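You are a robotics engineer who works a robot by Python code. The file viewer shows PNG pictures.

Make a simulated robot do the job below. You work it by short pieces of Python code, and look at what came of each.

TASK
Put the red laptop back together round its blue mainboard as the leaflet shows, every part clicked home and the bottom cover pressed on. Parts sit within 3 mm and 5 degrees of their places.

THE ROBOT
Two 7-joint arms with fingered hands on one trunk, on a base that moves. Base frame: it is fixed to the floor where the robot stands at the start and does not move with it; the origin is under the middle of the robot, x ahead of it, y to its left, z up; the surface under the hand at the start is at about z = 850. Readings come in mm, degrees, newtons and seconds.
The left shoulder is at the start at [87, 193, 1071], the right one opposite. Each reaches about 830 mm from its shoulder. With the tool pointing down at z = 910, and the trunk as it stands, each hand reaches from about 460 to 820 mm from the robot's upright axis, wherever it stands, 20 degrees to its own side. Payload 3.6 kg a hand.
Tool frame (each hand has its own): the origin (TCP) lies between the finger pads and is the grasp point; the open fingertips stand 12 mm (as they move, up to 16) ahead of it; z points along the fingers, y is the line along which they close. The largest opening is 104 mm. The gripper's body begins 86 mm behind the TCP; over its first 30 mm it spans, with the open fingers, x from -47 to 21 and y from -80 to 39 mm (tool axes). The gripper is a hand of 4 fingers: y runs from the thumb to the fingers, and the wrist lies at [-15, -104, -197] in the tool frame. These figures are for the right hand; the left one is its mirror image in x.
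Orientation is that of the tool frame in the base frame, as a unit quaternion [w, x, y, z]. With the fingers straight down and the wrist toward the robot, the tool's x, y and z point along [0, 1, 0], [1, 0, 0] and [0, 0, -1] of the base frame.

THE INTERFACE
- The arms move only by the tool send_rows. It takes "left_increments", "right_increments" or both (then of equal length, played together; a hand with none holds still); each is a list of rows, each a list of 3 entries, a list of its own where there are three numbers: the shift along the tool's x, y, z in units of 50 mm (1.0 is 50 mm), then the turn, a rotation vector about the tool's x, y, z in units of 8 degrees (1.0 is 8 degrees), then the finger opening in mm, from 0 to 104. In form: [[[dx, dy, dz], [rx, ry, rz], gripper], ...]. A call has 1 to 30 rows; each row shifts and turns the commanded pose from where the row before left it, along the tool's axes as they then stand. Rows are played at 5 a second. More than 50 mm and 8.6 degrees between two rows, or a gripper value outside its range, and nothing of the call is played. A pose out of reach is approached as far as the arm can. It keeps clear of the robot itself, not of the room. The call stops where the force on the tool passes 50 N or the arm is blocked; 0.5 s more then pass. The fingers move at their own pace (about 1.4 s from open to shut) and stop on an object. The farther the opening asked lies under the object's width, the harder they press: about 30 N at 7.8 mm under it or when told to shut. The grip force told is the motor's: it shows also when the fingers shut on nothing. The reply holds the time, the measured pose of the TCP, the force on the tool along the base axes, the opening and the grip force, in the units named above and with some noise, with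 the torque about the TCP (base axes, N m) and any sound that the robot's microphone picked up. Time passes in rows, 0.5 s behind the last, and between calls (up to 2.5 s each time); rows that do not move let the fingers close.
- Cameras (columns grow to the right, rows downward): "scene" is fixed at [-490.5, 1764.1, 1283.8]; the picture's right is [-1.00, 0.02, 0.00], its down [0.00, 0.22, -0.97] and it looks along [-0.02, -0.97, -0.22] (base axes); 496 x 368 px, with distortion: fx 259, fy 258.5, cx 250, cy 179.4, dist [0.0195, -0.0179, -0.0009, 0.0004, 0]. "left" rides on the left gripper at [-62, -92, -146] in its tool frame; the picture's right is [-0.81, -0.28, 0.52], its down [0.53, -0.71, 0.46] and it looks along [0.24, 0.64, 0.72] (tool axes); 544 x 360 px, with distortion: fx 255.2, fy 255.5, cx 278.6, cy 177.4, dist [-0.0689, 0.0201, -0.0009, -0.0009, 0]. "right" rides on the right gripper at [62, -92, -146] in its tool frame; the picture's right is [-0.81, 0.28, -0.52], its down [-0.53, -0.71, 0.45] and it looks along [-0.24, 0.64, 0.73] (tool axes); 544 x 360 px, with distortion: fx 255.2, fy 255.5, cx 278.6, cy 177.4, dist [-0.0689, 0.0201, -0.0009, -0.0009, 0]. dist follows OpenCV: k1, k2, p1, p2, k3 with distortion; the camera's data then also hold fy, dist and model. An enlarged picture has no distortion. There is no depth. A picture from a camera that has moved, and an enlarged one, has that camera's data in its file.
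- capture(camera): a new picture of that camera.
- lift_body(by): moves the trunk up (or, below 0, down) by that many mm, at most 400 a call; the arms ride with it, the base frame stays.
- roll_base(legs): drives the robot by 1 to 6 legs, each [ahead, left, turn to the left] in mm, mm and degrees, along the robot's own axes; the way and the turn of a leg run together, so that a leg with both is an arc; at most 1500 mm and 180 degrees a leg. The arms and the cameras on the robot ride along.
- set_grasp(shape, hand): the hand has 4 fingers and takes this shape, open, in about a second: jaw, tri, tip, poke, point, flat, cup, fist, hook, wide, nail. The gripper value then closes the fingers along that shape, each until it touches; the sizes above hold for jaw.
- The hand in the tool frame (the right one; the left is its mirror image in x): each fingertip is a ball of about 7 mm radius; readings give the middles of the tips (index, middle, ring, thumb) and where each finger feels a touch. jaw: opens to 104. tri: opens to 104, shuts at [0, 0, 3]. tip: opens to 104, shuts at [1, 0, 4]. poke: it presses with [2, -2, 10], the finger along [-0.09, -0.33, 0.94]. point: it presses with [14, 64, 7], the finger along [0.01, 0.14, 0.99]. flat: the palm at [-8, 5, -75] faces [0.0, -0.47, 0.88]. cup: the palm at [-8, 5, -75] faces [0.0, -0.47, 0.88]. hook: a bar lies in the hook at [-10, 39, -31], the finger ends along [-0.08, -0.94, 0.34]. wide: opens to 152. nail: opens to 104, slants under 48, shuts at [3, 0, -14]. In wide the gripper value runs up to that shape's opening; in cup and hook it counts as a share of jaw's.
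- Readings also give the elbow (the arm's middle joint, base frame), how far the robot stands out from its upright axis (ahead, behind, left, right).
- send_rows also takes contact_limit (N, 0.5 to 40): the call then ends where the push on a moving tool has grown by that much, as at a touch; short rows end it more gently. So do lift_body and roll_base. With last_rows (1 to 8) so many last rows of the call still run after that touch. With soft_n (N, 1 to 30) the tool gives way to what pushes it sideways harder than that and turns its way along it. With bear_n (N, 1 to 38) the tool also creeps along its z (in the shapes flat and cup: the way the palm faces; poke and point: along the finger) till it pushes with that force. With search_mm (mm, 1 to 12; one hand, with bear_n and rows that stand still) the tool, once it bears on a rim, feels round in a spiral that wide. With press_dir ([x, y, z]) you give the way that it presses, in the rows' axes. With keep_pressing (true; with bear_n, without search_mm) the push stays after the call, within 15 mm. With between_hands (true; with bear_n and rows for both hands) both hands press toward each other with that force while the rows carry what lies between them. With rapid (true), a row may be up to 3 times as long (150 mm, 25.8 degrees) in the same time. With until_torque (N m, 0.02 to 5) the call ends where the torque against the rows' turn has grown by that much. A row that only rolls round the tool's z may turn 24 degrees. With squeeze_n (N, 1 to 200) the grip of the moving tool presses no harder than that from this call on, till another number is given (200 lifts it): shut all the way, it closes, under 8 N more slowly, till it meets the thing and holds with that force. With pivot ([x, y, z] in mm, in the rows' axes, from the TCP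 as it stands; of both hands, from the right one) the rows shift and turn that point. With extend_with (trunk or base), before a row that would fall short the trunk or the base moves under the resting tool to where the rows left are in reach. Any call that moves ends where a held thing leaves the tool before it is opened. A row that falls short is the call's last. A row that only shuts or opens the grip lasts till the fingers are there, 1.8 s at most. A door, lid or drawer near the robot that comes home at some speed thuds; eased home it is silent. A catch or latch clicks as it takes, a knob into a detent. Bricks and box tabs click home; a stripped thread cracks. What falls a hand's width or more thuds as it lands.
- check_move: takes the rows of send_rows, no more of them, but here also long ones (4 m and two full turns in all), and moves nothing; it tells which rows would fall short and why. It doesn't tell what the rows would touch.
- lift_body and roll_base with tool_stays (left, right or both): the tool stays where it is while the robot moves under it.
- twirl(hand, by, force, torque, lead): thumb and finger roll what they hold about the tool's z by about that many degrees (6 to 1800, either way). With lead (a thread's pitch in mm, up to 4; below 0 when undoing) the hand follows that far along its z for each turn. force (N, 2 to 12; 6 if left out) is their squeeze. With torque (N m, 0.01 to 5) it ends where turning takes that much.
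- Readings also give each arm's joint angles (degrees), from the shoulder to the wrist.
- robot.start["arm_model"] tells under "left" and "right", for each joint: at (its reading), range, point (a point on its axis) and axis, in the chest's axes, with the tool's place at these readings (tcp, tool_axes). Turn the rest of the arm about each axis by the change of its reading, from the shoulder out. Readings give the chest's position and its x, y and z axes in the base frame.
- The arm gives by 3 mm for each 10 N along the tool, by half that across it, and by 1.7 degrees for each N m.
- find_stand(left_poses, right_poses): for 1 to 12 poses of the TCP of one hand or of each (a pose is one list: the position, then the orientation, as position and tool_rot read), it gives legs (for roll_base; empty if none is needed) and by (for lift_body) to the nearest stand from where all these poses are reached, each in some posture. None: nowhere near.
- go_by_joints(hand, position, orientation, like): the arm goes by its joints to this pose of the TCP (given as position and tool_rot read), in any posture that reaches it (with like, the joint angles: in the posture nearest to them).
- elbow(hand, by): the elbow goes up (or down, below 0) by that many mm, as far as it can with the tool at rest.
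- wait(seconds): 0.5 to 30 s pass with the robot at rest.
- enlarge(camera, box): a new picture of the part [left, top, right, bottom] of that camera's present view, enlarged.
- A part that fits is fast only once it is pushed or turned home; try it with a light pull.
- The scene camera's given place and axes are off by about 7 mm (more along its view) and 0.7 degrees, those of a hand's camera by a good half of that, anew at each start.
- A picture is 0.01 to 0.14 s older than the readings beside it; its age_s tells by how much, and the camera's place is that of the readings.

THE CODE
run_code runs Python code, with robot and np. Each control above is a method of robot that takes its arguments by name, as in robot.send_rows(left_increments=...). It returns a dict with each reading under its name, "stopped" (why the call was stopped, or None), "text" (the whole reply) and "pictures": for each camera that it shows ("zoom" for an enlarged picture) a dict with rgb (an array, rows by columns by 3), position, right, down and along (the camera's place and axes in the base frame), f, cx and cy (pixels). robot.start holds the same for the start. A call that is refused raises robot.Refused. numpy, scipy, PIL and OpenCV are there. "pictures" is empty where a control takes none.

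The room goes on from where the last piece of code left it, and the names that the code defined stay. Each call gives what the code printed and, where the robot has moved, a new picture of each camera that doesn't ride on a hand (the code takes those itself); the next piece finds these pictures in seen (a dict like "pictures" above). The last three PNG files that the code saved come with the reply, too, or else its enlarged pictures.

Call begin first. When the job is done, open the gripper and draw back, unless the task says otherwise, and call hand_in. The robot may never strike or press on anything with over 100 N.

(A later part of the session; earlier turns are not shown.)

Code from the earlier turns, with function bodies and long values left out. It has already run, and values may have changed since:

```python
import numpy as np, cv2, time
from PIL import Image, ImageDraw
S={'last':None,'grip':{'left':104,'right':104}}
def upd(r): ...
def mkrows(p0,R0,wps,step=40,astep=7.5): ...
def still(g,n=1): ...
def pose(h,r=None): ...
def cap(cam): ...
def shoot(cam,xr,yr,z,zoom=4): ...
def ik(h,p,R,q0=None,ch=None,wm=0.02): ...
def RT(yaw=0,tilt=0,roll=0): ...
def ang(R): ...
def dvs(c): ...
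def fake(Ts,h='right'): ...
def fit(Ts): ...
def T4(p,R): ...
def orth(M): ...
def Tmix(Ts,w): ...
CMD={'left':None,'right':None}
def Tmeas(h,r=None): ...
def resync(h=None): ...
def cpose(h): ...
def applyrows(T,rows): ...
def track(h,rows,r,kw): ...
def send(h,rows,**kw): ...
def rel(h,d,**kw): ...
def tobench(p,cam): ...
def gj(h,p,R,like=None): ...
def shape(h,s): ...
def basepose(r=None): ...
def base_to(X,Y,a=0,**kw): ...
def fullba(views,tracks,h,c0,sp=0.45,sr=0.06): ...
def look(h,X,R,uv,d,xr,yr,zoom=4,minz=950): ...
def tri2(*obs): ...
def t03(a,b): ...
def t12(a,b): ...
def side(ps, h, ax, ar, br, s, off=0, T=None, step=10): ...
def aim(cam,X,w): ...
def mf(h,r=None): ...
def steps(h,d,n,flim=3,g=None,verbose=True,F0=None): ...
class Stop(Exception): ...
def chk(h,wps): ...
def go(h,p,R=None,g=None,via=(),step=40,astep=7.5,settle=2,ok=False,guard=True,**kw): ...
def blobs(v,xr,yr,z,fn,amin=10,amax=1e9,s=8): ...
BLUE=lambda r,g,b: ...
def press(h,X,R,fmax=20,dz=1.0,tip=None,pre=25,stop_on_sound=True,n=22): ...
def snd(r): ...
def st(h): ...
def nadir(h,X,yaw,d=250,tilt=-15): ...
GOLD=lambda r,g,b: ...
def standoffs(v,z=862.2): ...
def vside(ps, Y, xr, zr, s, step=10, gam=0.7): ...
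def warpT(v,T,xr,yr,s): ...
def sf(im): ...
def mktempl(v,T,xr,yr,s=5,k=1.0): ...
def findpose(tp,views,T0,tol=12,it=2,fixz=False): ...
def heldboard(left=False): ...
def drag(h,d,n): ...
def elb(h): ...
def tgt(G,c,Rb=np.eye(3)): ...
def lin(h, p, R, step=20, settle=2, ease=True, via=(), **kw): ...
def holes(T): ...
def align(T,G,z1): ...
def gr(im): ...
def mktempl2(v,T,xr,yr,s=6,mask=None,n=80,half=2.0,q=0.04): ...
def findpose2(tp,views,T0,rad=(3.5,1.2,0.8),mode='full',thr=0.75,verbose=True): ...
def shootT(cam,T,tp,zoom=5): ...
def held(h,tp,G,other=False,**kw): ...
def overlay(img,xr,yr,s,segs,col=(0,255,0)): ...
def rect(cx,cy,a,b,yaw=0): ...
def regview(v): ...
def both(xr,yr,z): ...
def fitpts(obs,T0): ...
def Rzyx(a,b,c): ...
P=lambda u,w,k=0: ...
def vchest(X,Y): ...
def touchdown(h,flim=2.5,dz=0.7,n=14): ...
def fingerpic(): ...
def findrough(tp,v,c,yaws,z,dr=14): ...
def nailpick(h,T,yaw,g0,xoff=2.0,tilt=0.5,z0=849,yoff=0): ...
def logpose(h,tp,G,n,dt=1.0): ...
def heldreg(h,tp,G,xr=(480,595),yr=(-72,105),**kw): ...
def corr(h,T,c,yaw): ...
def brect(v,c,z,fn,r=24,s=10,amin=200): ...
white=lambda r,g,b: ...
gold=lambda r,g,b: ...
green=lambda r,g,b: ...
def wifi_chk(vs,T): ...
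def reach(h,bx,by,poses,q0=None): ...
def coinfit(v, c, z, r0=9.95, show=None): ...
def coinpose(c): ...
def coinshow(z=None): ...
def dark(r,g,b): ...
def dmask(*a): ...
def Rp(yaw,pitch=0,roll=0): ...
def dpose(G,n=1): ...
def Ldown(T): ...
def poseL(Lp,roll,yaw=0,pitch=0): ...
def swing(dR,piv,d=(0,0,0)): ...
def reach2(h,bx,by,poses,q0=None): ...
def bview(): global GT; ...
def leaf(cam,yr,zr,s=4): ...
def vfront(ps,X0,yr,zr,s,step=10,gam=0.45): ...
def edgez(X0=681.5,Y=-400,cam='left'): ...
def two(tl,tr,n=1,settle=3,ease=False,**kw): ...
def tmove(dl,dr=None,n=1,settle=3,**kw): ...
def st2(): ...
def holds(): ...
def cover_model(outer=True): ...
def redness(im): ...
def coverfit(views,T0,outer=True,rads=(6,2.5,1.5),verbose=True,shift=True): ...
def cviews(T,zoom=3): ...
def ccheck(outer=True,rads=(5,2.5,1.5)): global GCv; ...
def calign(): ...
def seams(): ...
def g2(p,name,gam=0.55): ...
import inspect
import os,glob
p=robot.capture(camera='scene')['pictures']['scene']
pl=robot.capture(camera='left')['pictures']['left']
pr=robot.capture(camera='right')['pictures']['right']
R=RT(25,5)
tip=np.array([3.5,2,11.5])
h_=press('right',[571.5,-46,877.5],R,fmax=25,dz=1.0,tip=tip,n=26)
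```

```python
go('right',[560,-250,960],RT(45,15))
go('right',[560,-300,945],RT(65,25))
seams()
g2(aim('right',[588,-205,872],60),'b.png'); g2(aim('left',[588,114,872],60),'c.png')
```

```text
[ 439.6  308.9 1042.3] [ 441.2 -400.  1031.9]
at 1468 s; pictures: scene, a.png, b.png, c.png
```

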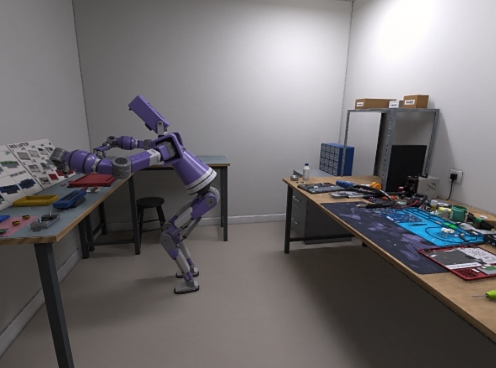

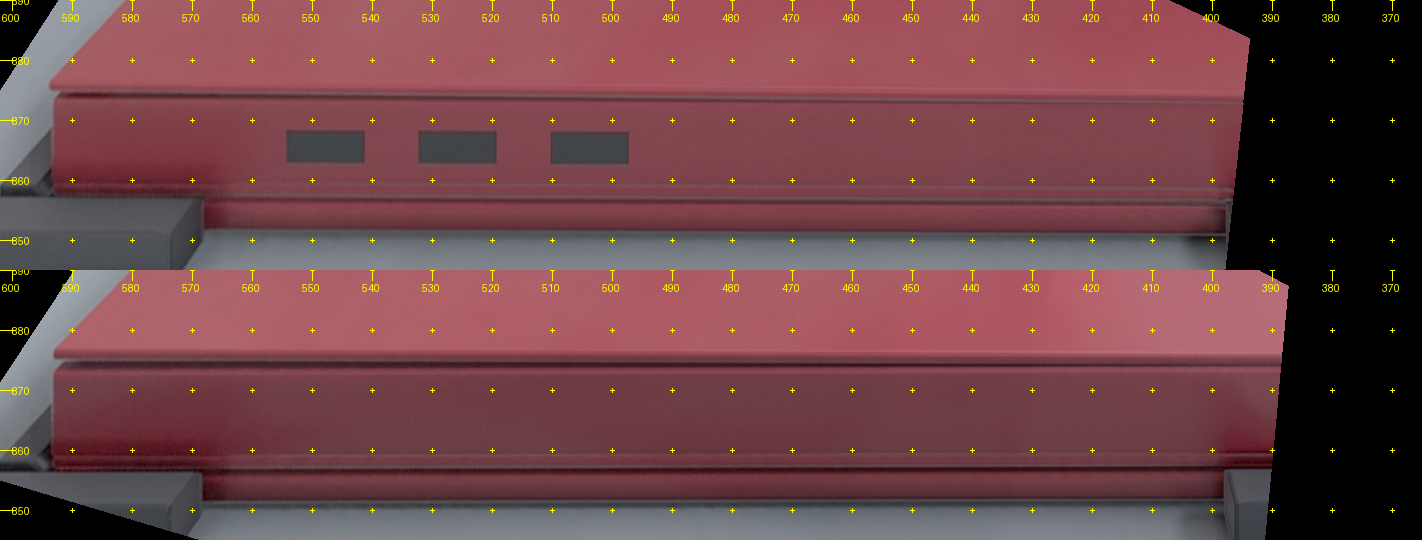

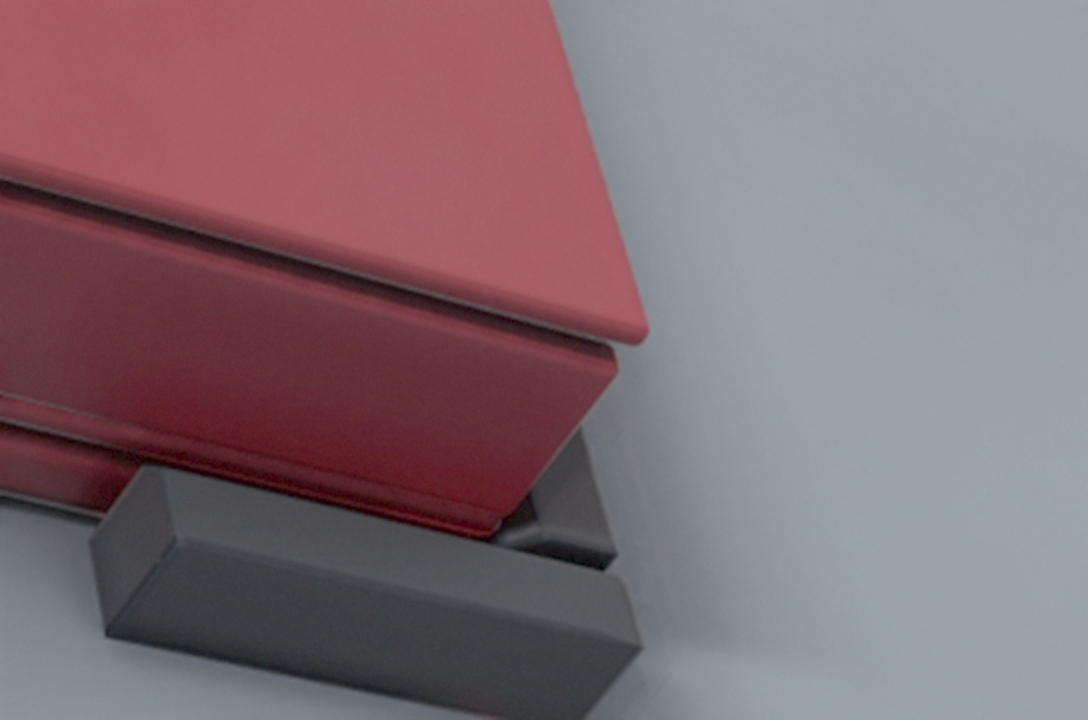

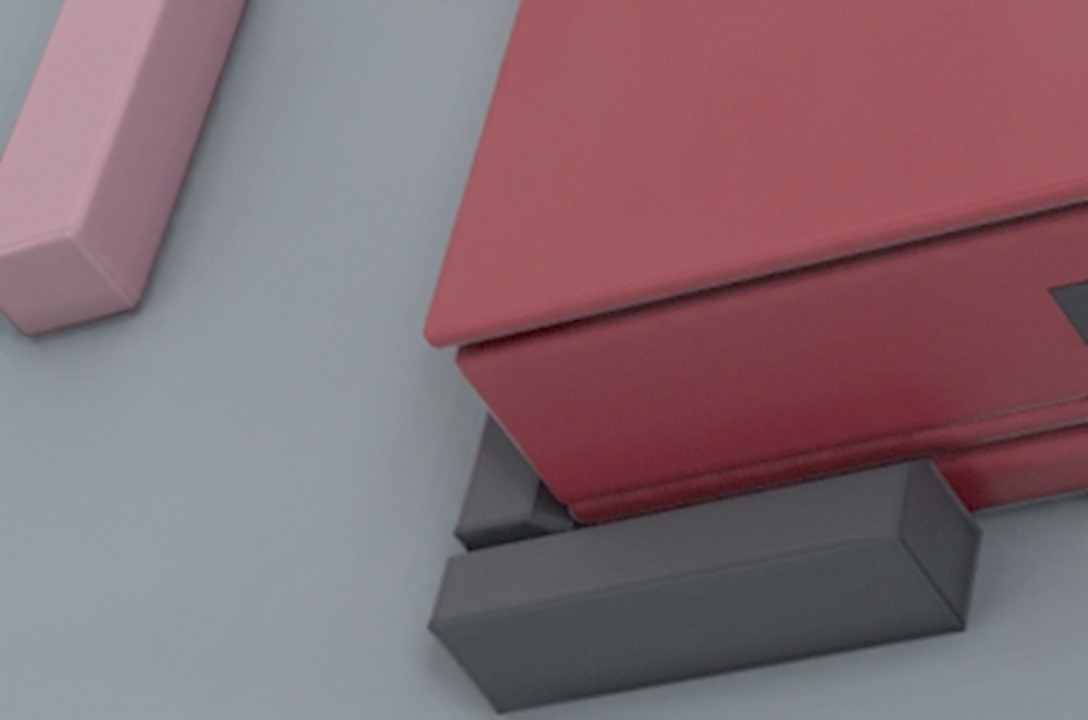

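```python
R=RT(25,5)
tip=np.array([3.5,2,11.5])
def lseam():
    vl=shoot('left',(365,600),(90,125),865,5)
    return vside(vl,114.2,(365,602),(862,884),6,10,gam=0.55)
go('right',[560,-250,960],RT(45,15))
go('right',np.array([571.5,-46,930])-R@tip,R)
ims=[lseam()]
p=np.array([571.5,-46,877.5])-R@tip
go('right',p+[0,0,4],step=12,settle=4)
F0=mf('right')
def pstep(h,dz,F0,n=3):
    g=S['grip'][h]
    pc,Rc=cpose(h); rows=mkrows(pc,Rc,[(pc+[0,0,-dz],Rc,g)])+still(g,n)
    r=upd(robot.send_rows(**{h+'_increments':rows})); CMD[h]=applyrows(CMD[h],rows)
    F=mf(h)-F0; ex=snd(r)
    print('  z %.1f/%.1f'%(cpose(h)[0][2],pose(h)[0][2]),F.round(1),ex or '',r.get(h+'_touch',''))
    return F,ex
for i in range(10):
    F,ex=pstep('right',0.7,F0)
    if F[2]>1.5: ims.append(lseam())
    if F[2]>7: break
Image.fromarray(np.vstack(ims)).save('a.png')
```

```text
z 892.1/891.0 [ 0.1 -0.3  0.1]  
  z 891.4/891.0 [0.1 0.4 0.5]  
  z 890.7/889.4 [ 0.1 -0.4  0.1]  
  z 890.0/889.1 [ 0.5 -0.1  1.7]  [[5.6, 3.0, 10.4], None, None, None]
  z 889.3/889.1 [ 0.3 -0.3  2.4]  [[5.0, 4.6, 10.6], None, None, None]
  z 888.6/889.3 [-0.1 -0.7  4.3]  [[5.3, 4.2, 10.8], None, None, None]
  z 887.9/889.0 [ 1.3 -0.1  3.3]  [[4.5, 4.0, 11.0], None, None, None]
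  z 887.2/889.2 [-0.2 -1.5  7. ] ['heard: snap'] [[4.9, 4.3, 10.6], None, None, None]
at 1482 s; pictures: scene, a.png
```

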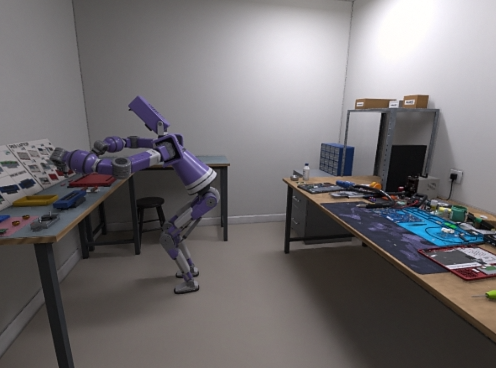

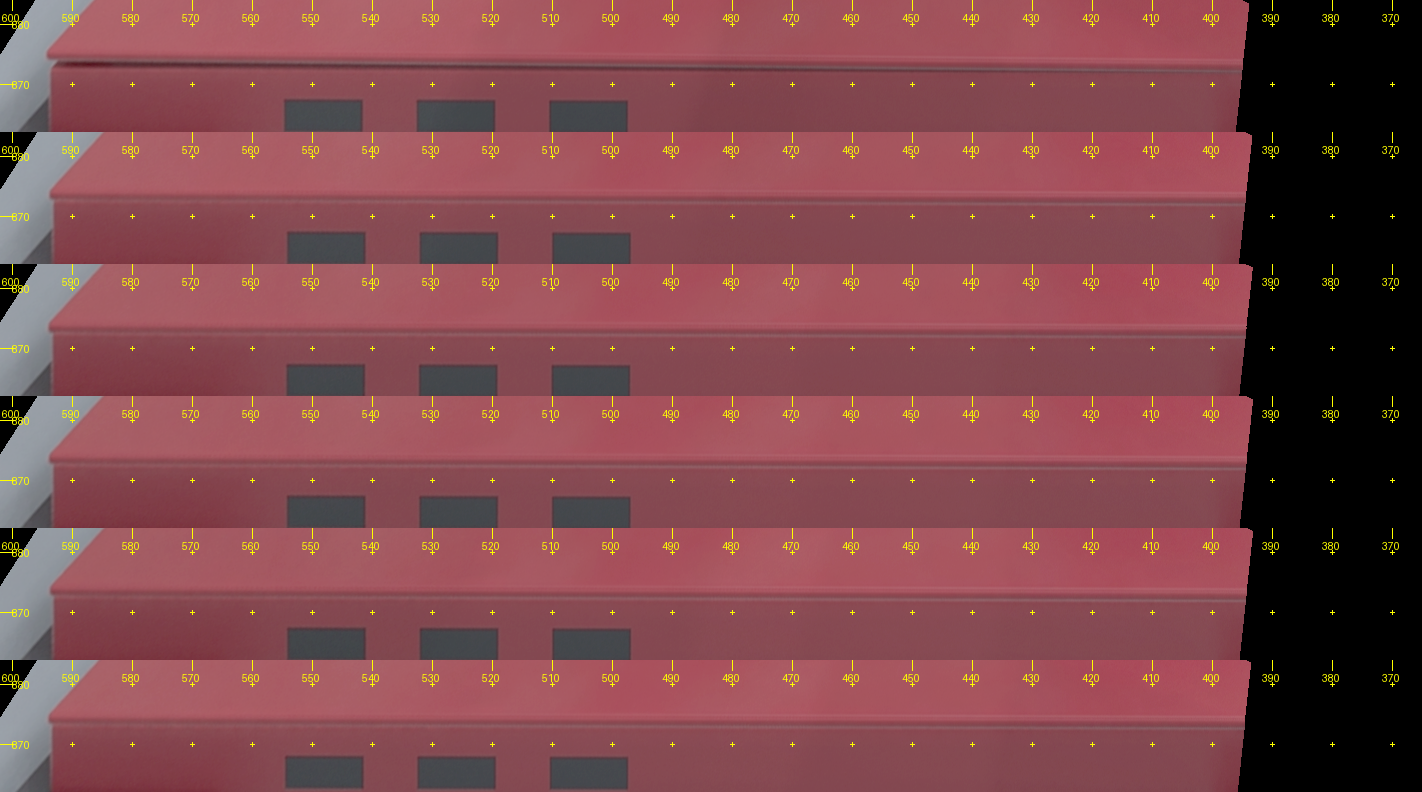

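```python
ims=[]
for i in range(12):
    F,ex=pstep('right',1.0,F0)
    if F[2]>20: break
ims.append(lseam())
print('release')
for i in range(22):
    F,ex=pstep('right',-1.0,F0)
    if ex: ims.append(lseam())
    if F[2]<0.7 and not S['last'].get('right_touch'): break
ims.append(lseam())
for i in range(3):
    r=upd(robot.wait(seconds=1.5)); print(snd(r))
ims.append(lseam())
Image.fromarray(np.vstack(ims)).save('a.png')
```

```text
z 886.2/889.6 [-1.3 -1.5  7.8]  [[5.5, 3.9, 10.9], None, None, None]
  z 885.2/889.2 [-0.7 -1.4  8.8]  [[5.2, 3.7, 10.6], None, None, None]
  z 884.2/889.5 [-1.2 -1.1 11. ]  [[5.1, 4.9, 11.0], None, None, None]
  z 883.2/889.0 [-0.4 -1.1 10.6]  [[5.4, 3.9, 9.7], None, None, None]
  z 882.2/889.6 [-1.8 -1.8 13. ]  [[5.6, 4.2, 10.7], None, None, None]
  z 881.2/889.9 [ 0.9 -0.4 14.2]  [[5.5, 1.5, 9.7], None, None, None]
  z 880.2/889.3 [ 2.  -0.3 15.4]  [[4.5, 2.1, 11.8], None, None, None]
  z 879.2/889.2 [-0.7 -2.  18.2]  [[5.1, 3.4, 10.3], None, None, None]
  z 878.2/889.4 [-0.9 -2.5 18.6]  [[4.9, 3.0, 11.4], None, None, None]
  z 877.2/889.5 [-1.5 -3.1 21.4]  [[4.8, 3.2, 11.9], None, None, None]
release
  z 878.2/889.5 [-1.5 -2.5 20.2]  [[4.7, 2.0, 11.5], None, None, None]
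  z 879.2/889.5 [-0.7 -2.5 18.6]  [[5.1, 2.3, 11.3], None, None, None]
  z 880.2/889.5 [ 2.  -0.4 15.7]  [[5.3, 3.7, 10.1], None, None, None]
  z 881.2/889.8 [ 2.2 -0.  14.1]  [[4.4, 2.7, 9.9], None, None, None]
  z 882.2/889.6 [ 0.7 -1.1 12.8]  [[5.2, 3.1, 11.2], None, None, None]
  z 883.2/889.7 [-0.9 -1.9 12.4]  [[4.8, 3.4, 11.3], None, None, None]
  z 884.2/889.4 [-1.8 -1.3  9.8]  [[5.3, 4.7, 10.8], None, None, None]
  z 885.2/889.8 [-3.  -1.8  9.7]  [[4.8, 3.9, 10.0], None, None, None]
  z 886.2/891.2 [-2.8 -1.3  8.1]  [[5.0, 5.5, 11.2], None, None, None]
  z 887.2/891.4 [-2.6 -1.   7. ]  [[5.2, 5.4, 10.8], None, None, None]
  z 888.2/891.0 [-1.4 -0.7  5. ] ['heard: pop'] [[5.2, 4.7, 10.6], None, None, None]
  z 889.2/891.1 [-0.6  0.2  3.5]  [[4.5, 5.0, 10.5], None, None, None]
  z 890.2/891.1 [ 0.2 -0.1  0.5]  
[]
[]
[]
at 1511 s; pictures: scene, a.png
```

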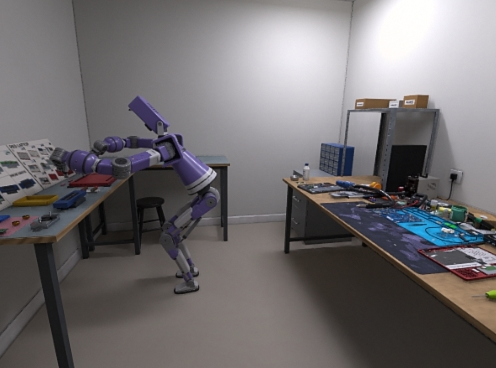

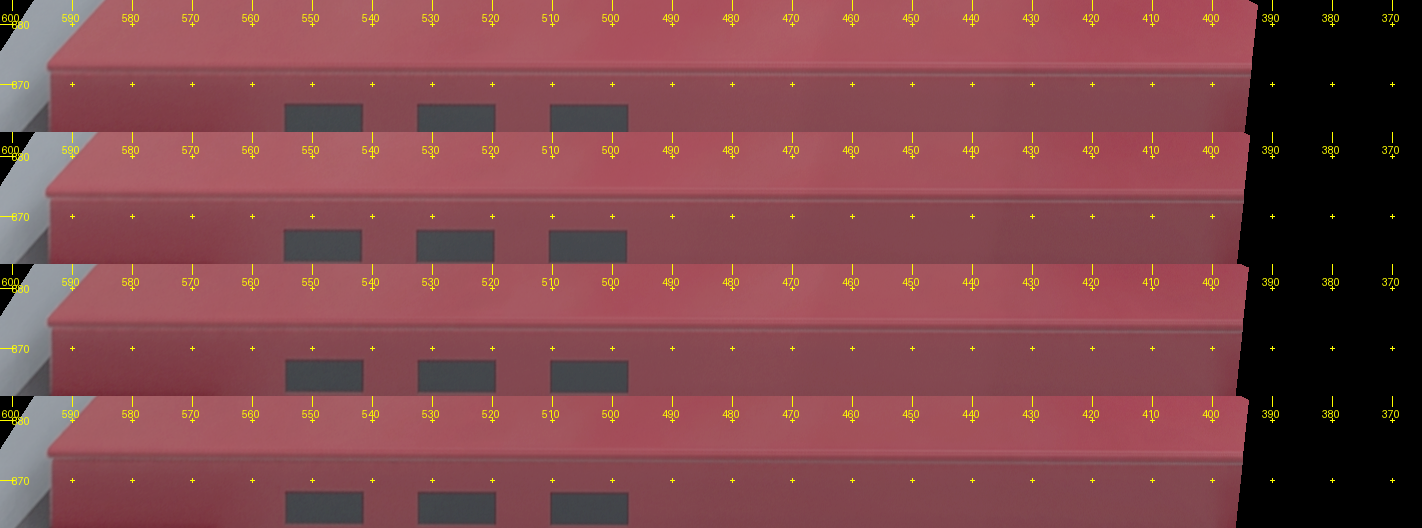

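```python
ims=[]
go('right',cpose('right')[0]+[0,0,25],step=8)
ims.append(lseam())
for Rr in [RT(25,5),RT(40,5),RT(55,5),RT(25,0),RT(45,0),RT(65,0)]:
    q,e,m=ik('right',np.array([395.5,-46,877.5])-Rr@tip,Rr); print(ang(Rr).round(),q.round(),round(e,1),round(m,1))
print(basepose())
Image.fromarray(np.vstack(ims)).save('a.png')
```

```text
[25.  5.  0.] [127.  38. -92. 132.  51. -75.  76.] 0.0 11.7
[40.  5.  0.] [127.  43. -92. 130.  57. -62.  57.] 0.0 14.1
[55.  5.  0.] [127.  45. -92. 125.  70. -52.  33.] 0.0 18.8
[25. -0.  0.] [129.  36. -92. 128.  58. -75.  73.] 0.0 15.7
[45. -0.  0.] [129.  41. -92. 125.  67. -61.  47.] 0.0 19.1
[65. -0.  0.] [126.  42. -89. 118.  83. -55.  15.] 0.0 25.6
(array([-66.06010343, -45.21573548]), 0.3999999999999986)
at 1512 s; pictures: scene, a.png
```

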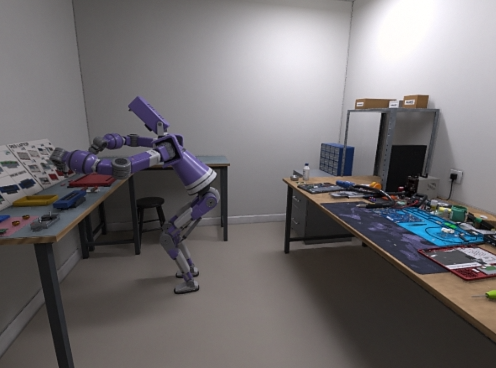

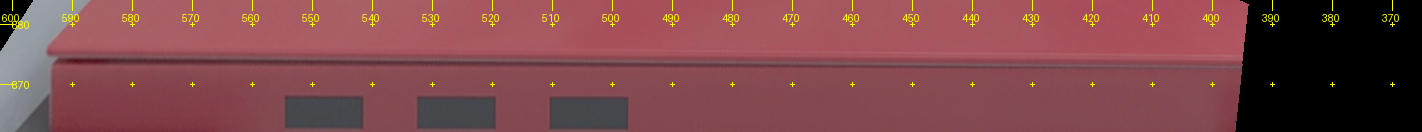

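```python
def press2(h,X,R,fmax=10,dz=1.0,n=16,look=None,hold=False):
    tp=np.array([3.5 if h=='right' else -3.5,2,11.5])
    p=np.array(X,float)-R@tp
    go(h,p+[0,0,25],R); go(h,p+[0,0,3],step=12,settle=4)
    F0=mf(h); out=[]
    for i in range(n):
        F,ex=pstep(h,dz,F0); out+=ex
        if F[2]>fmax: break
    if look: look()
    if hold: return F0,out
    print(' release')
    for i in range(n):
        F,ex=pstep(h,-2*dz,F0); out+=ex
        if F[2]<1 and not S['last'].get(h+'_touch'): break
    go(h,p+[0,0,25],step=10)
    return F0,out
ims=[]
R=RT(55,5)
press2('right',[395.5,-46,877.5],R,10,look=lambda:ims.append(lseam()))
ims.append(lseam())
Image.fromarray(np.vstack(ims)).save('a.png')
```

```text
z 890.5/891.4 [ 0.  -0.2 -0.4]  
  z 889.5/891.4 [ 0.2  0.1 -0.5]  
  z 888.5/889.3 [ 0.4 -0.   1.3]  [[4.8, 1.5, 9.8], None, None, None]
  z 887.5/889.5 [-0.  -1.2  4.8] ['heard: snap'] [[4.9, 3.2, 11.0], None, None, None]
  z 886.5/889.4 [-1.  -1.1  6. ]  [[4.9, 2.8, 11.4], None, None, None]
  z 885.5/889.1 [-2.1 -2.   7.6]  [[4.8, 3.1, 10.8], None, None, None]
  z 884.5/889.8 [-2.5 -2.6  9.6]  [[4.8, 4.4, 11.2], None, None, None]
  z 883.5/889.0 [-1.5 -1.5 10. ]  [[4.4, 4.5, 10.5], None, None, None]
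  z 882.5/888.9 [-1.6 -1.7 12.3]  [[4.3, 5.2, 11.3], None, None, None]
 release
  z 884.5/889.0 [-0.9 -2.   8.8]  [[4.7, 5.2, 10.7], None, None, None]
  z 886.5/889.1 [-1.7 -1.4  6.5]  [[4.3, 5.8, 11.2], None, None, None]
  z 888.5/890.3 [-1.1 -1.2  3.8]  [[4.9, 6.9, 11.9], None, None, None]
  z 890.5/890.6 [ 0.2 -0.3  1.2] ['heard: pop'] [[3.5, 7.1, 11.9], None, None, None]
  z 892.5/893.0 [ 0.3 -0.2 -0.4]
at 1531 s; pictures: scene, a.png
```

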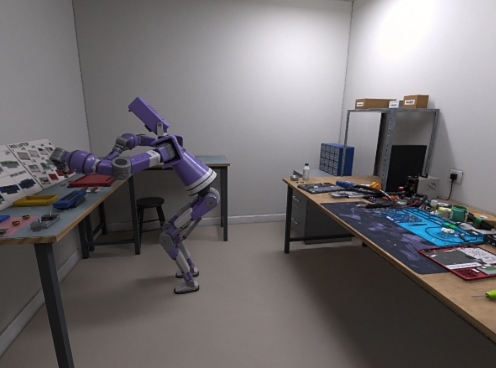

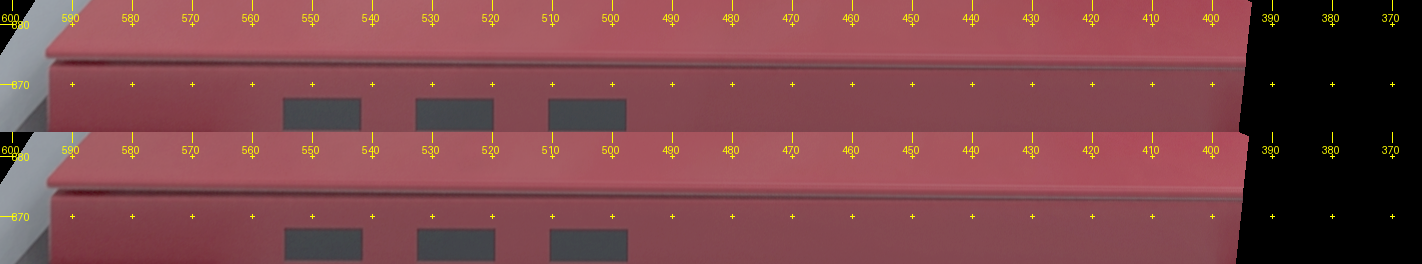

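```python
tipL=np.array([-3.5,2,11.5]); tipR=np.array([3.5,2,11.5])
RL=RT(-55,5); RR=RT(55,5)
print(ik('left',np.array([395.5,-46,877.5])-RL@tipL,RL)); print(ik('right',np.array([571.5,-46,877.5])-RR@tipR,RR))
go('right',np.array([571.5,-46,915])-RR@tipR,RR)
shape('left','poke')
print(S['grip'],S['last']['left_opening'],S['last']['left_fingertips'],S['last']['right_fingertips'])
go('left',[470,120,960],RT(-55,12))
go('left',np.array([395.5,0,930])-RL@tipL,RL)
st('left'); st('right')
pl=robot.capture(camera='left')['pictures']['left']; g2(pl,'b.png',0.8)
pr=robot.capture(camera='right')['pictures']['right']; g2(pr,'c.png',0.8)
```

```text
(array([ 99.96652119,  38.74064479, -60.41405716, 124.43177982,  65.11569906, -72.71785775,  22.93505126]), np.float64(0.0026233530274914246), np.float64(19.568220176909463))
(array([123.83647025,  29.01809768, -87.63156089,  78.83662328,  93.18783117, -50.12947912,  -6.08716801]), np.float64(0.0029825336553286693), np.float64(46.16352975458166))
[] 0.0 [[-0.6, 6.7, 4.8], [9.2, -3.5, -44.0], [25.2, -7.9, -49.2], [-10.7, 1.1, -37.6]]
{'left': 104, 'right': 104.0} 0.0 [[-0.6, 6.7, 4.8], [9.2, -3.5, -44.0], [25.2, -7.9, -49.2], [-10.7, 1.1, -37.6]] [[2.9, 0.7, 3.2], [-8.4, -4.1, -47.7], [-24.6, -6.7, -56.6], [5.3, -4.1, -41.6]]
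left p [395.4   4.5 940.5] ytr [-55.    5.3  -0.2] open 0.0 gf 0.1 F [ 0.1 -0.3 -0.4] q [115, 50, -65, 125, 81, -68, 20] 
right p [571.1 -49.4 925. ] ytr [54.9  4.9  0. ] open 0.2 gf 0.0 F [0.  0.5 0.2] q [128, 29, -86, 79, 95, -54, -5]
at 1537 s; pictures: scene, b.png, c.png
```

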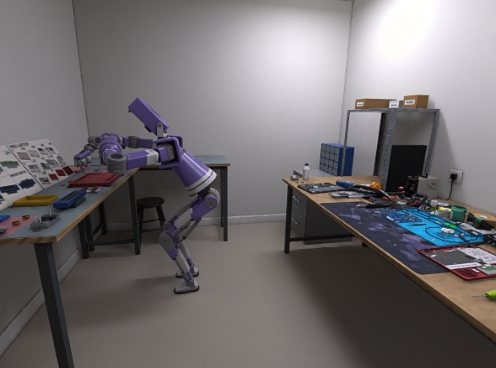

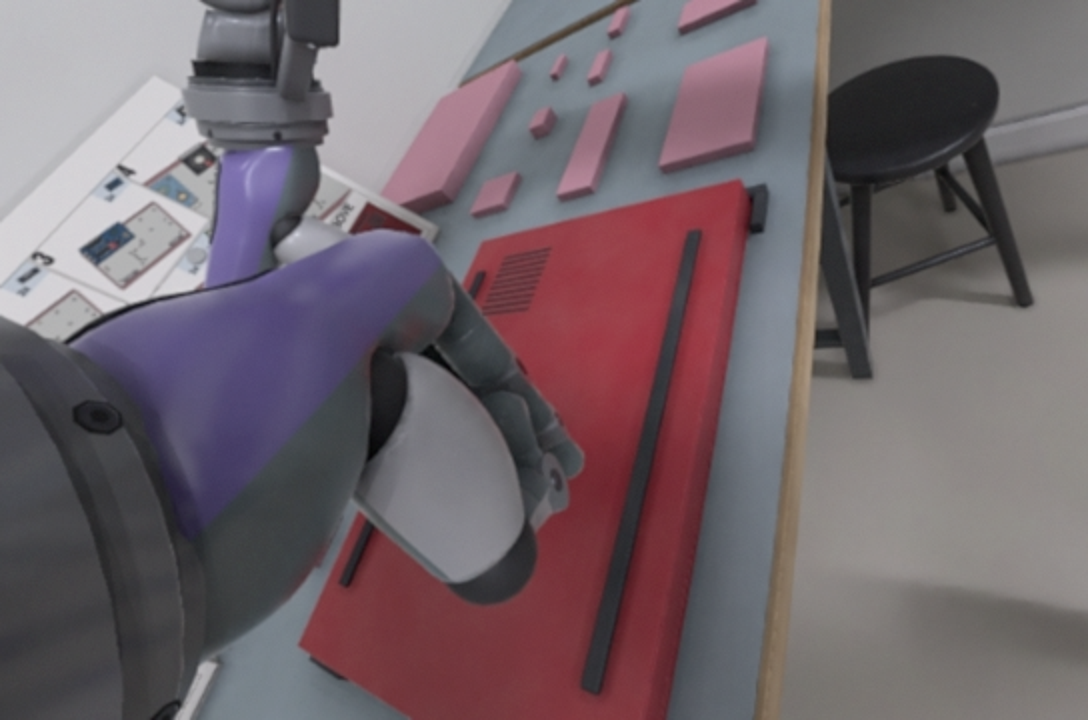

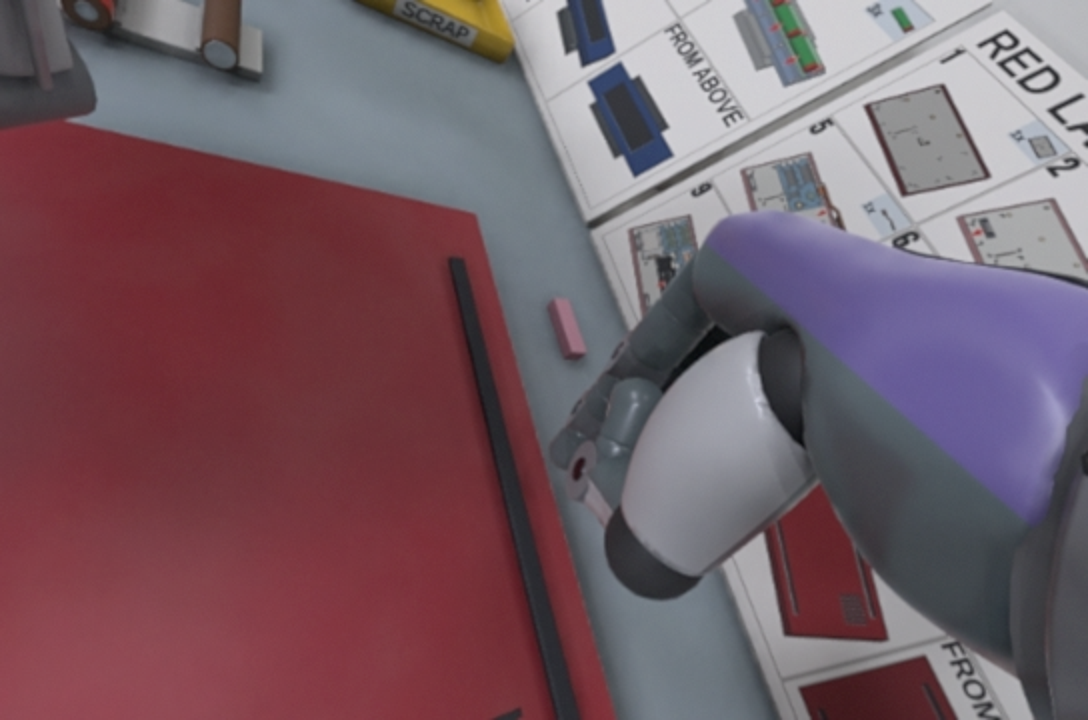

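```python
r=upd(robot.wait(seconds=0.5)); print(r['left_fingertips'][0],r['right_fingertips'][0])
def tipoff(h):
    a=np.mean([upd(robot.wait(seconds=0.5))[h+'_fingertips'][0] for _ in range(2)],0); return a
cL=tipoff('left'); cR=tipoff('right'); print(cL,cR)
def ppos(h,X,R):
    c=cL if h=='left' else cR
    return np.array(X,float)+[0,0,7.3]-R@c
def pstep2(dl,dr,F0,n=3):
    rows={}
    for h,dz in (('left',dl),('right',dr)):
        g=S['grip'][h]; pc,Rc=cpose(h); rr=mkrows(pc,Rc,[(pc+[0,0,-dz],Rc,g)]); 
        rr=rr if len(rr) else still(g,1)
        rows[h]=rr
    m=max(len(v) for v in rows.values())
    for h in rows: rows[h]=rows[h]+still(S['grip'][h],m-len(rows[h])+n)
    r=upd(robot.send_rows(left_increments=rows['left'],right_increments=rows['right']))
    for h in rows: CMD[h]=applyrows(CMD[h],rows[h])
    FL=mf('left')-F0[0]; FR=mf('right')-F0[1]; ex=snd(r)
    print('  L %.1f/%.1f'%(cpose('left')[0][2],pose('left')[0][2]),FL.round(1),' R %.1f/%.1f'%(cpose('right')[0][2],pose('right')[0][2]),FR.round(1),ex or '',r['stopped'] or '')
    return FL,FR,ex
pL=ppos('left',[395.5,-46,877.5],RL); pR=ppos('right',[571.5,-46,877.5],RR); print(pL,pR)
go('left',pL+[0,0,20],RL); go('right',pR+[0,0,20],RR)
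go('left',pL+[0,0,3],step=10,settle=4); go('right',pR+[0,0,3],step=10,settle=4)
r=upd(robot.wait(seconds=0.6)); F0=(mf('left'),mf('right'))
FL=FR=np.zeros(3)
for i in range(16):
    FL,FR,ex=pstep2(1.0 if FL[2]<10 else 0,1.0 if FR[2]<10 else 0,F0)
    if FL[2]>=10 and FR[2]>=10: break
print(S['last'].get('left_touch'),S['last'].get('right_touch'))
```

```text
[-3.1, 0.6, 4.0] [2.9, 0.7, 3.2]
[-3.1  0.6  4. ] [2.9 0.7 3.2]
[397.49657313 -43.44671687 888.73248535] [573.31559573 -48.46305629 887.92681401]
  L 890.6/890.4 [-0.2  0.2  0.6]  R 890.1/890.1 [ 0.4 -0.   1. ]  
  L 889.6/890.3 [-0.1 -0.1  2.4]  R 889.1/890.3 [-0.3  0.3  2.8] ['heard: snap'] 
  L 888.6/890.2 [0.6 0.4 4.5]  R 888.1/889.6 [-0.4 -0.2  4. ]  
  L 887.6/890.1 [1.1 0.3 6.1]  R 887.1/890.1 [-0.9 -1.3  6.4]  
  L 886.6/888.9 [ 1.5 -1.2  6.4]  R 886.1/890.4 [-1.2 -1.2  7. ]  
  L 885.6/889.0 [1.1 0.5 7.9]  R 885.1/890.4 [-1.8 -2.1  9. ]  
  L 884.6/889.9 [-1.1  3.3 11.2]  R 884.1/890.5 [-1.3 -2.5  9.5]  
  L 884.6/890.0 [-2.1  4.1 12.5]  R 883.1/889.3 [-1.4 -2.8 10.6]  
[[-5.2, 4.9, 11.7], None, None, None] [[5.4, 3.4, 9.6], None, None, None]
at 1554 s; pictures: scene
```

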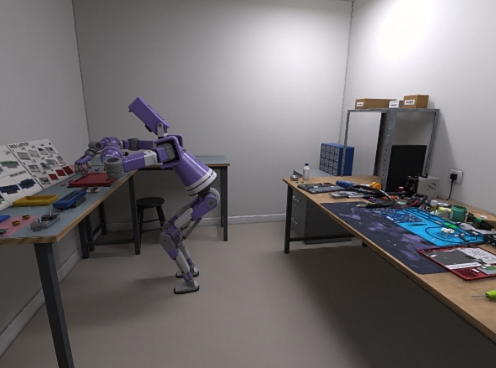

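```python
for i in range(10):
    FL,FR,ex=pstep2(-1.5,-1.5,F0)
    if FL[2]<1 and FR[2]<1 and not S['last'].get('left_touch') and not S['last'].get('right_touch'): break
FL,FR,ex=pstep2(-8,-8,F0)
r=upd(robot.wait(seconds=2)); print(snd(r))
```

```text
L 886.1/890.3 [-2.3  3.2  8.9]  R 884.6/890.6 [-2.1 -3.1  9.9]  
  L 887.6/890.4 [-2.1  2.9  6.7]  R 886.1/890.2 [-2.2 -2.3  7.1]  
  L 889.1/890.3 [-1.1  1.   4.6]  R 887.6/890.2 [-1.2 -1.   4.6]  
  L 890.6/891.4 [-0.6  0.5  1. ]  R 889.1/890.4 [-0.2 -0.2  2.6] ['heard: pop'] 
  L 892.1/891.5 [-0.1 -0.1  0.2]  R 890.6/890.8 [0.3 0.5 1.7]  
  L 893.6/892.5 [-0.1  0.1  0.1]  R 892.1/891.5 [-0.3  0.2  0. ]  
  L 901.6/901.4 [0.1 0.1 0.3]  R 900.1/899.9 [ 0.1 -0.3  0.2]  
[]
at 1564 s; pictures: scene
```

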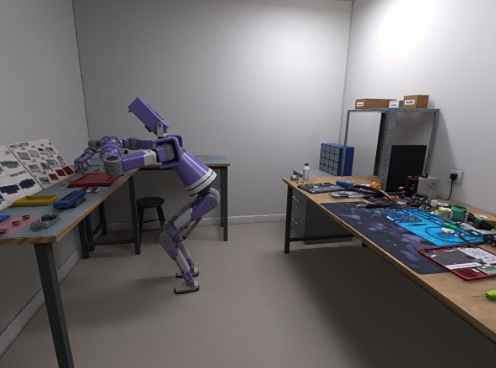

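```python
def place2(XL,XR,RL_=None,RR_=None,up=22):
    RL_=RL if RL_ is None else RL_; RR_=RR if RR_ is None else RR_
    for h,X,R in (('left',XL,RL_),('right',XR,RR_)):
        if X is None: continue
        p=ppos(h,X,R); pc=cpose(h)[0]
        if pc[2]<p[2]+up-1: go(h,[pc[0],pc[1],p[2]+up],step=12)
        go(h,p+[0,0,up],R)
    for h,X,R in (('left',XL,RL_),('right',XR,RR_)):
        if X is None: continue
        go(h,ppos(h,X,R)+[0,0,3.5],R,step=10,settle=4)
    upd(robot.wait(seconds=0.6)); return (mf('left'),mf('right'))
def to_force(fl,fr,F0,n=25,dz=1.0):
    FL=mf('left')-F0[0]; FR=mf('right')-F0[1]; out=[]
    for i in range(n):
        dl=dz if (fl and FL[2]<fl) else 0; dr=dz if (fr and FR[2]<fr) else 0
        if dl==0 and dr==0: break
        FL,FR,ex=pstep2(dl,dr,F0); out+=ex
    return out
def off(l,r,F0,dz=2.0,n=25):
    out=[]
    for i in range(n):
        FL=mf('left')-F0[0]; FR=mf('right')-F0[1]
        dl=-dz if (l and (FL[2]>1.2 or S['last'].get('left_touch'))) else 0; dr=-dz if (r and (FR[2]>1.2 or S['last'].get('right_touch'))) else 0
        if dl==0 and dr==0: break
        FL,FR,ex=pstep2(dl,dr,F0); out+=ex
    FL,FR,ex=pstep2(-2 if l else 0,-2 if r else 0,F0); out+=ex
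    return out
F0=place2([483.5,102,874.5],[483.5,-194,874.5])
print('left on'); to_force(9,0,F0)
print('left off'); off(1,0,F0)
print('right on'); to_force(0,9,F0)
print('right off'); off(0,1,F0)
```

```text
left on
  L 888.1/887.5 [ 0.   0.1 -0.2]  R 888.6/889.8 [-0.   0.6 -0.9]  
  L 887.1/887.1 [ 0.3  0.  -0.2]  R 888.6/889.8 [-0.   0.2 -0.3]  
  L 886.1/885.7 [0.  0.1 0. ]  R 888.6/889.8 [ 0.   0.3 -0.5]  
  L 885.1/884.1 [ 0.6 -0.1  1.2]  R 888.6/889.8 [ 0.3  0.2 -0.3]  
  L 884.1/884.1 [0.  0.8 2.9]  R 888.6/889.9 [-0.1  0.4 -0.2]  
  L 883.1/886.2 [-0.9  1.   5.3]  R 888.6/890.0 [-0.   0.4 -0.4] ['heard: snap'] 
  L 882.1/886.2 [-2.1  1.1  6.4]  R 888.6/890.1 [ 0.   0.2 -0.7]  
  L 881.1/886.2 [-2.3  1.1  8. ]  R 888.6/889.7 [ 0.1  0.3 -0.3]  
  L 880.1/885.8 [-1.6  1.6  9.3]  R 888.6/889.7 [-0.2  0.6 -0.6]  
left off
  L 882.1/886.2 [-2.8  2.3  8.2]  R 888.6/889.8 [ 0.   0.4 -0.5]  
  L 884.1/886.4 [-1.3  0.9  4.8]  R 888.6/889.6 [-0.1  0.4 -0.6] ['heard: pop'] 
  L 886.1/886.4 [ 0.4 -0.2  1.7]  R 888.6/887.9 [-0.   0.2 -0.5]  
  L 888.1/886.9 [ 0.4 -0.2 -0.1]  R 888.6/887.9 [-0.2  0.3 -0.7]  
  L 890.1/889.6 [ 0.6 -0.  -0.1]  R 888.6/887.8 [ 0.1  0.3 -0.8]  
right on
  L 890.1/889.5 [-0.1 -0.2 -0.1]  R 887.6/886.9 [ 0.3  0.4 -0.5]  
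  L 890.1/889.5 [ 0.3 -0.4  0.1]  R 886.6/886.7 [ 0.1  0.4 -0.1]  
  L 890.1/889.5 [ 0.  -0.4  0. ]  R 885.6/886.5 [ 0.3 -0.   1.4]  
  L 890.1/889.6 [0.6 0.3 0. ]  R 884.6/886.8 [ 0.5 -0.4  3.6]  
  L 890.1/889.7 [0.4 0.3 0.1]  R 883.6/886.8 [-0.1 -0.5  5.4] ['heard: snap'] 
  L 890.1/889.7 [ 0.3 -0.1  0.3]  R 882.6/885.5 [1.5 0.6 4.6]  
  L 890.1/889.6 [ 0.3 -0.   0.1]  R 881.6/886.3 [-1.   0.1  8.4]  
  L 890.1/889.6 [0.3 0.2 0. ]  R 880.6/885.1 [-0.6 -0.8  9.1]  
right off
  L 890.1/889.6 [ 0.4  0.  -0.2]  R 882.6/885.6 [-2.6 -2.4  8.4]  
  L 890.1/889.4 [ 0.5  0.1 -0.1]  R 884.6/885.6 [-1.1 -1.2  4. ]  
  L 890.1/890.1 [ 0.4  0.  -0.4]  R 886.6/886.5 [-0.1 -0.1  0.6] ['heard: pop'] 
  L 890.1/890.1 [ 0.3 -0.   0.1]  R 888.6/888.0 [-0.  -0.1 -0.4]  
  L 890.1/890.0 [0.1 0.2 0.3]  R 890.6/890.2 [-0.2  0.5 -0.2]
at 1600 s; pictures: scene
```

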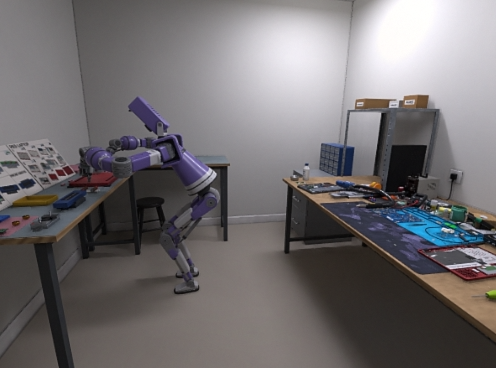

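```python
print('left on'); to_force(9,0,F0)
print('right on'); to_force(0,9,F0)
print('right off'); off(0,1,F0)
```

```text
left on
  L 889.1/890.1 [ 0.2 -0.1  0. ]  R 890.6/890.1 [-0.   0.1 -0.4]  
  L 888.1/887.2 [ 0.6 -0.1 -0.1]  R 890.6/890.1 [ 0.1  0.4 -0.4]  
  L 887.1/887.0 [0.5 0.2 0.1]  R 890.6/890.1 [-0.1  0.3 -0.4]  
  L 886.1/885.5 [ 0.5 -0.1 -0.3]  R 890.6/890.1 [-0.2  0.5 -0.4]  
  L 885.1/885.4 [ 0.1 -0.3  0.6]  R 890.6/890.1 [ 0.1  0.8 -0.4]  
  L 884.1/885.4 [ 0.2 -0.5  3.6]  R 890.6/890.2 [ 0.   0.3 -0.4]  
  L 883.1/885.3 [-0.6 -0.8  5. ]  R 890.6/890.2 [-0.1  0.1 -0.6] ['heard: snap'] 
  L 882.1/881.9 [ 1.2 -1.9  5.3]  R 890.6/890.2 [-0.2  0.1 -0.6] ['heard: pop'] 
  L 881.1/881.5 [ 2.1 -0.1  4.6]  R 890.6/890.2 [ 0.3  0.3 -0.2]  
  L 880.1/881.4 [ 1.5 -0.3  4.6]  R 890.6/890.3 [-0.2 -0.1 -0.5]  
  L 879.1/883.2 [ 1.5 -0.   7.1]  R 890.6/890.3 [-0.1  0.1 -0.5]  
  L 878.1/882.7 [ 1.6 -0.5  9. ]  R 890.6/890.3 [-0.1  0.6 -0.4]  
  L 877.1/882.6 [ 2.1 -0.9 10.4]  R 890.6/891.0 [-0.2  0.1 -0.3]  
right on
  L 877.1/882.8 [ 1.8 -1.  10.3]  R 889.6/890.3 [ 0.   0.1 -0.7]  
  L 877.1/882.5 [ 0.9 -0.2 10.9]  R 888.6/889.0 [-0.1  0.3 -0.2]  
  L 877.1/882.5 [ 1.4 -1.2 10.4]  R 887.6/886.4 [ 0.1  0.2 -0.5]  
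  L 877.1/882.4 [ 0.6 -0.4 10.3]  R 886.6/886.7 [0.3 0.2 0.3]  
  L 877.1/882.5 [ 1.2 -1.1 10.2]  R 885.6/886.7 [0.3 1.5 2. ]  
  L 877.1/882.7 [ 1.4 -0.6 10.7]  R 884.6/887.1 [0.7 0.5 4.7]  
  L 877.1/882.7 [ 1.1  0.  10.4]  R 883.6/886.9 [-0.9  0.5  5.4]  
  L 877.1/882.6 [ 1.   0.3 10.1]  R 882.6/886.8 [ 0.3 -1.   6.1]  
  L 877.1/882.6 [ 2.   0.5 10. ]  R 881.6/887.0 [ 0.4 -1.7  8.5]  
  L 877.1/882.8 [ 1.4  0.7 10.7]  R 880.6/886.5 [ 0.  -1.   9.4]  
right off
  L 877.1/882.7 [ 0.7 -0.  10.2]  R 882.6/885.4 [2.  2.  5.1]  
  L 877.1/882.2 [0.8 0.1 9.7]  R 884.6/885.4 [0.2 1.  0.7]  
  L 877.1/882.3 [ 2.1 -0.6  9.3]  R 886.6/887.0 [-0.1 -0.   0.1]  
  L 877.1/882.2 [ 1.6 -0.6  9.2]  R 888.6/889.6 [ 0.1  0.2 -0.5]  
  L 877.1/882.4 [ 1.7 -1.   9.7]  R 890.6/890.2 [-0.2  0.1 -0.5]
at 1630 s; pictures: scene
```

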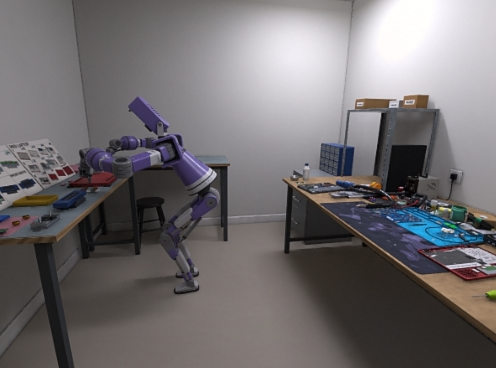

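```python
print('left off'); off(1,0,F0)
go('left',cpose('left')[0]+[0,0,40],step=15); go('right',cpose('right')[0]+[0,0,40],step=15)
go('left',[560,205,945],RT(-65,25)); go('right',[560,-300,945],RT(65,25))
seams()
g2(aim('right',[588,-205,872],60),'b.png'); g2(aim('left',[588,114,872],60),'c.png')
```

```text
left off
  L 879.1/882.6 [0.9 0.2 7.4]  R 890.6/890.1 [-0.   0.1 -0. ]  
  L 881.1/882.9 [-0.3  0.9  4.6]  R 890.6/890.1 [ 0.4  0.3 -0.4]  
  L 883.1/883.3 [-0.8  0.7  2.6]  R 890.6/890.0 [-0.1  0.2 -0.3]  
  L 885.1/885.6 [-0.1  0.2  0.5]  R 890.6/889.9 [-0.1  0.3 -0.3]  
  L 887.1/887.1 [0.1 0.  0. ]  R 890.6/889.9 [-0.3  0.4 -0.7]  
  L 889.1/888.6 [-0.   0.  -0.1]  R 890.6/889.9 [ 0.   0.6 -0.8]  
[ 440.5  309.1 1041.2] [ 440.5 -399.8 1032.2]
at 1641 s; pictures: scene, a.png, b.png, c.png
```

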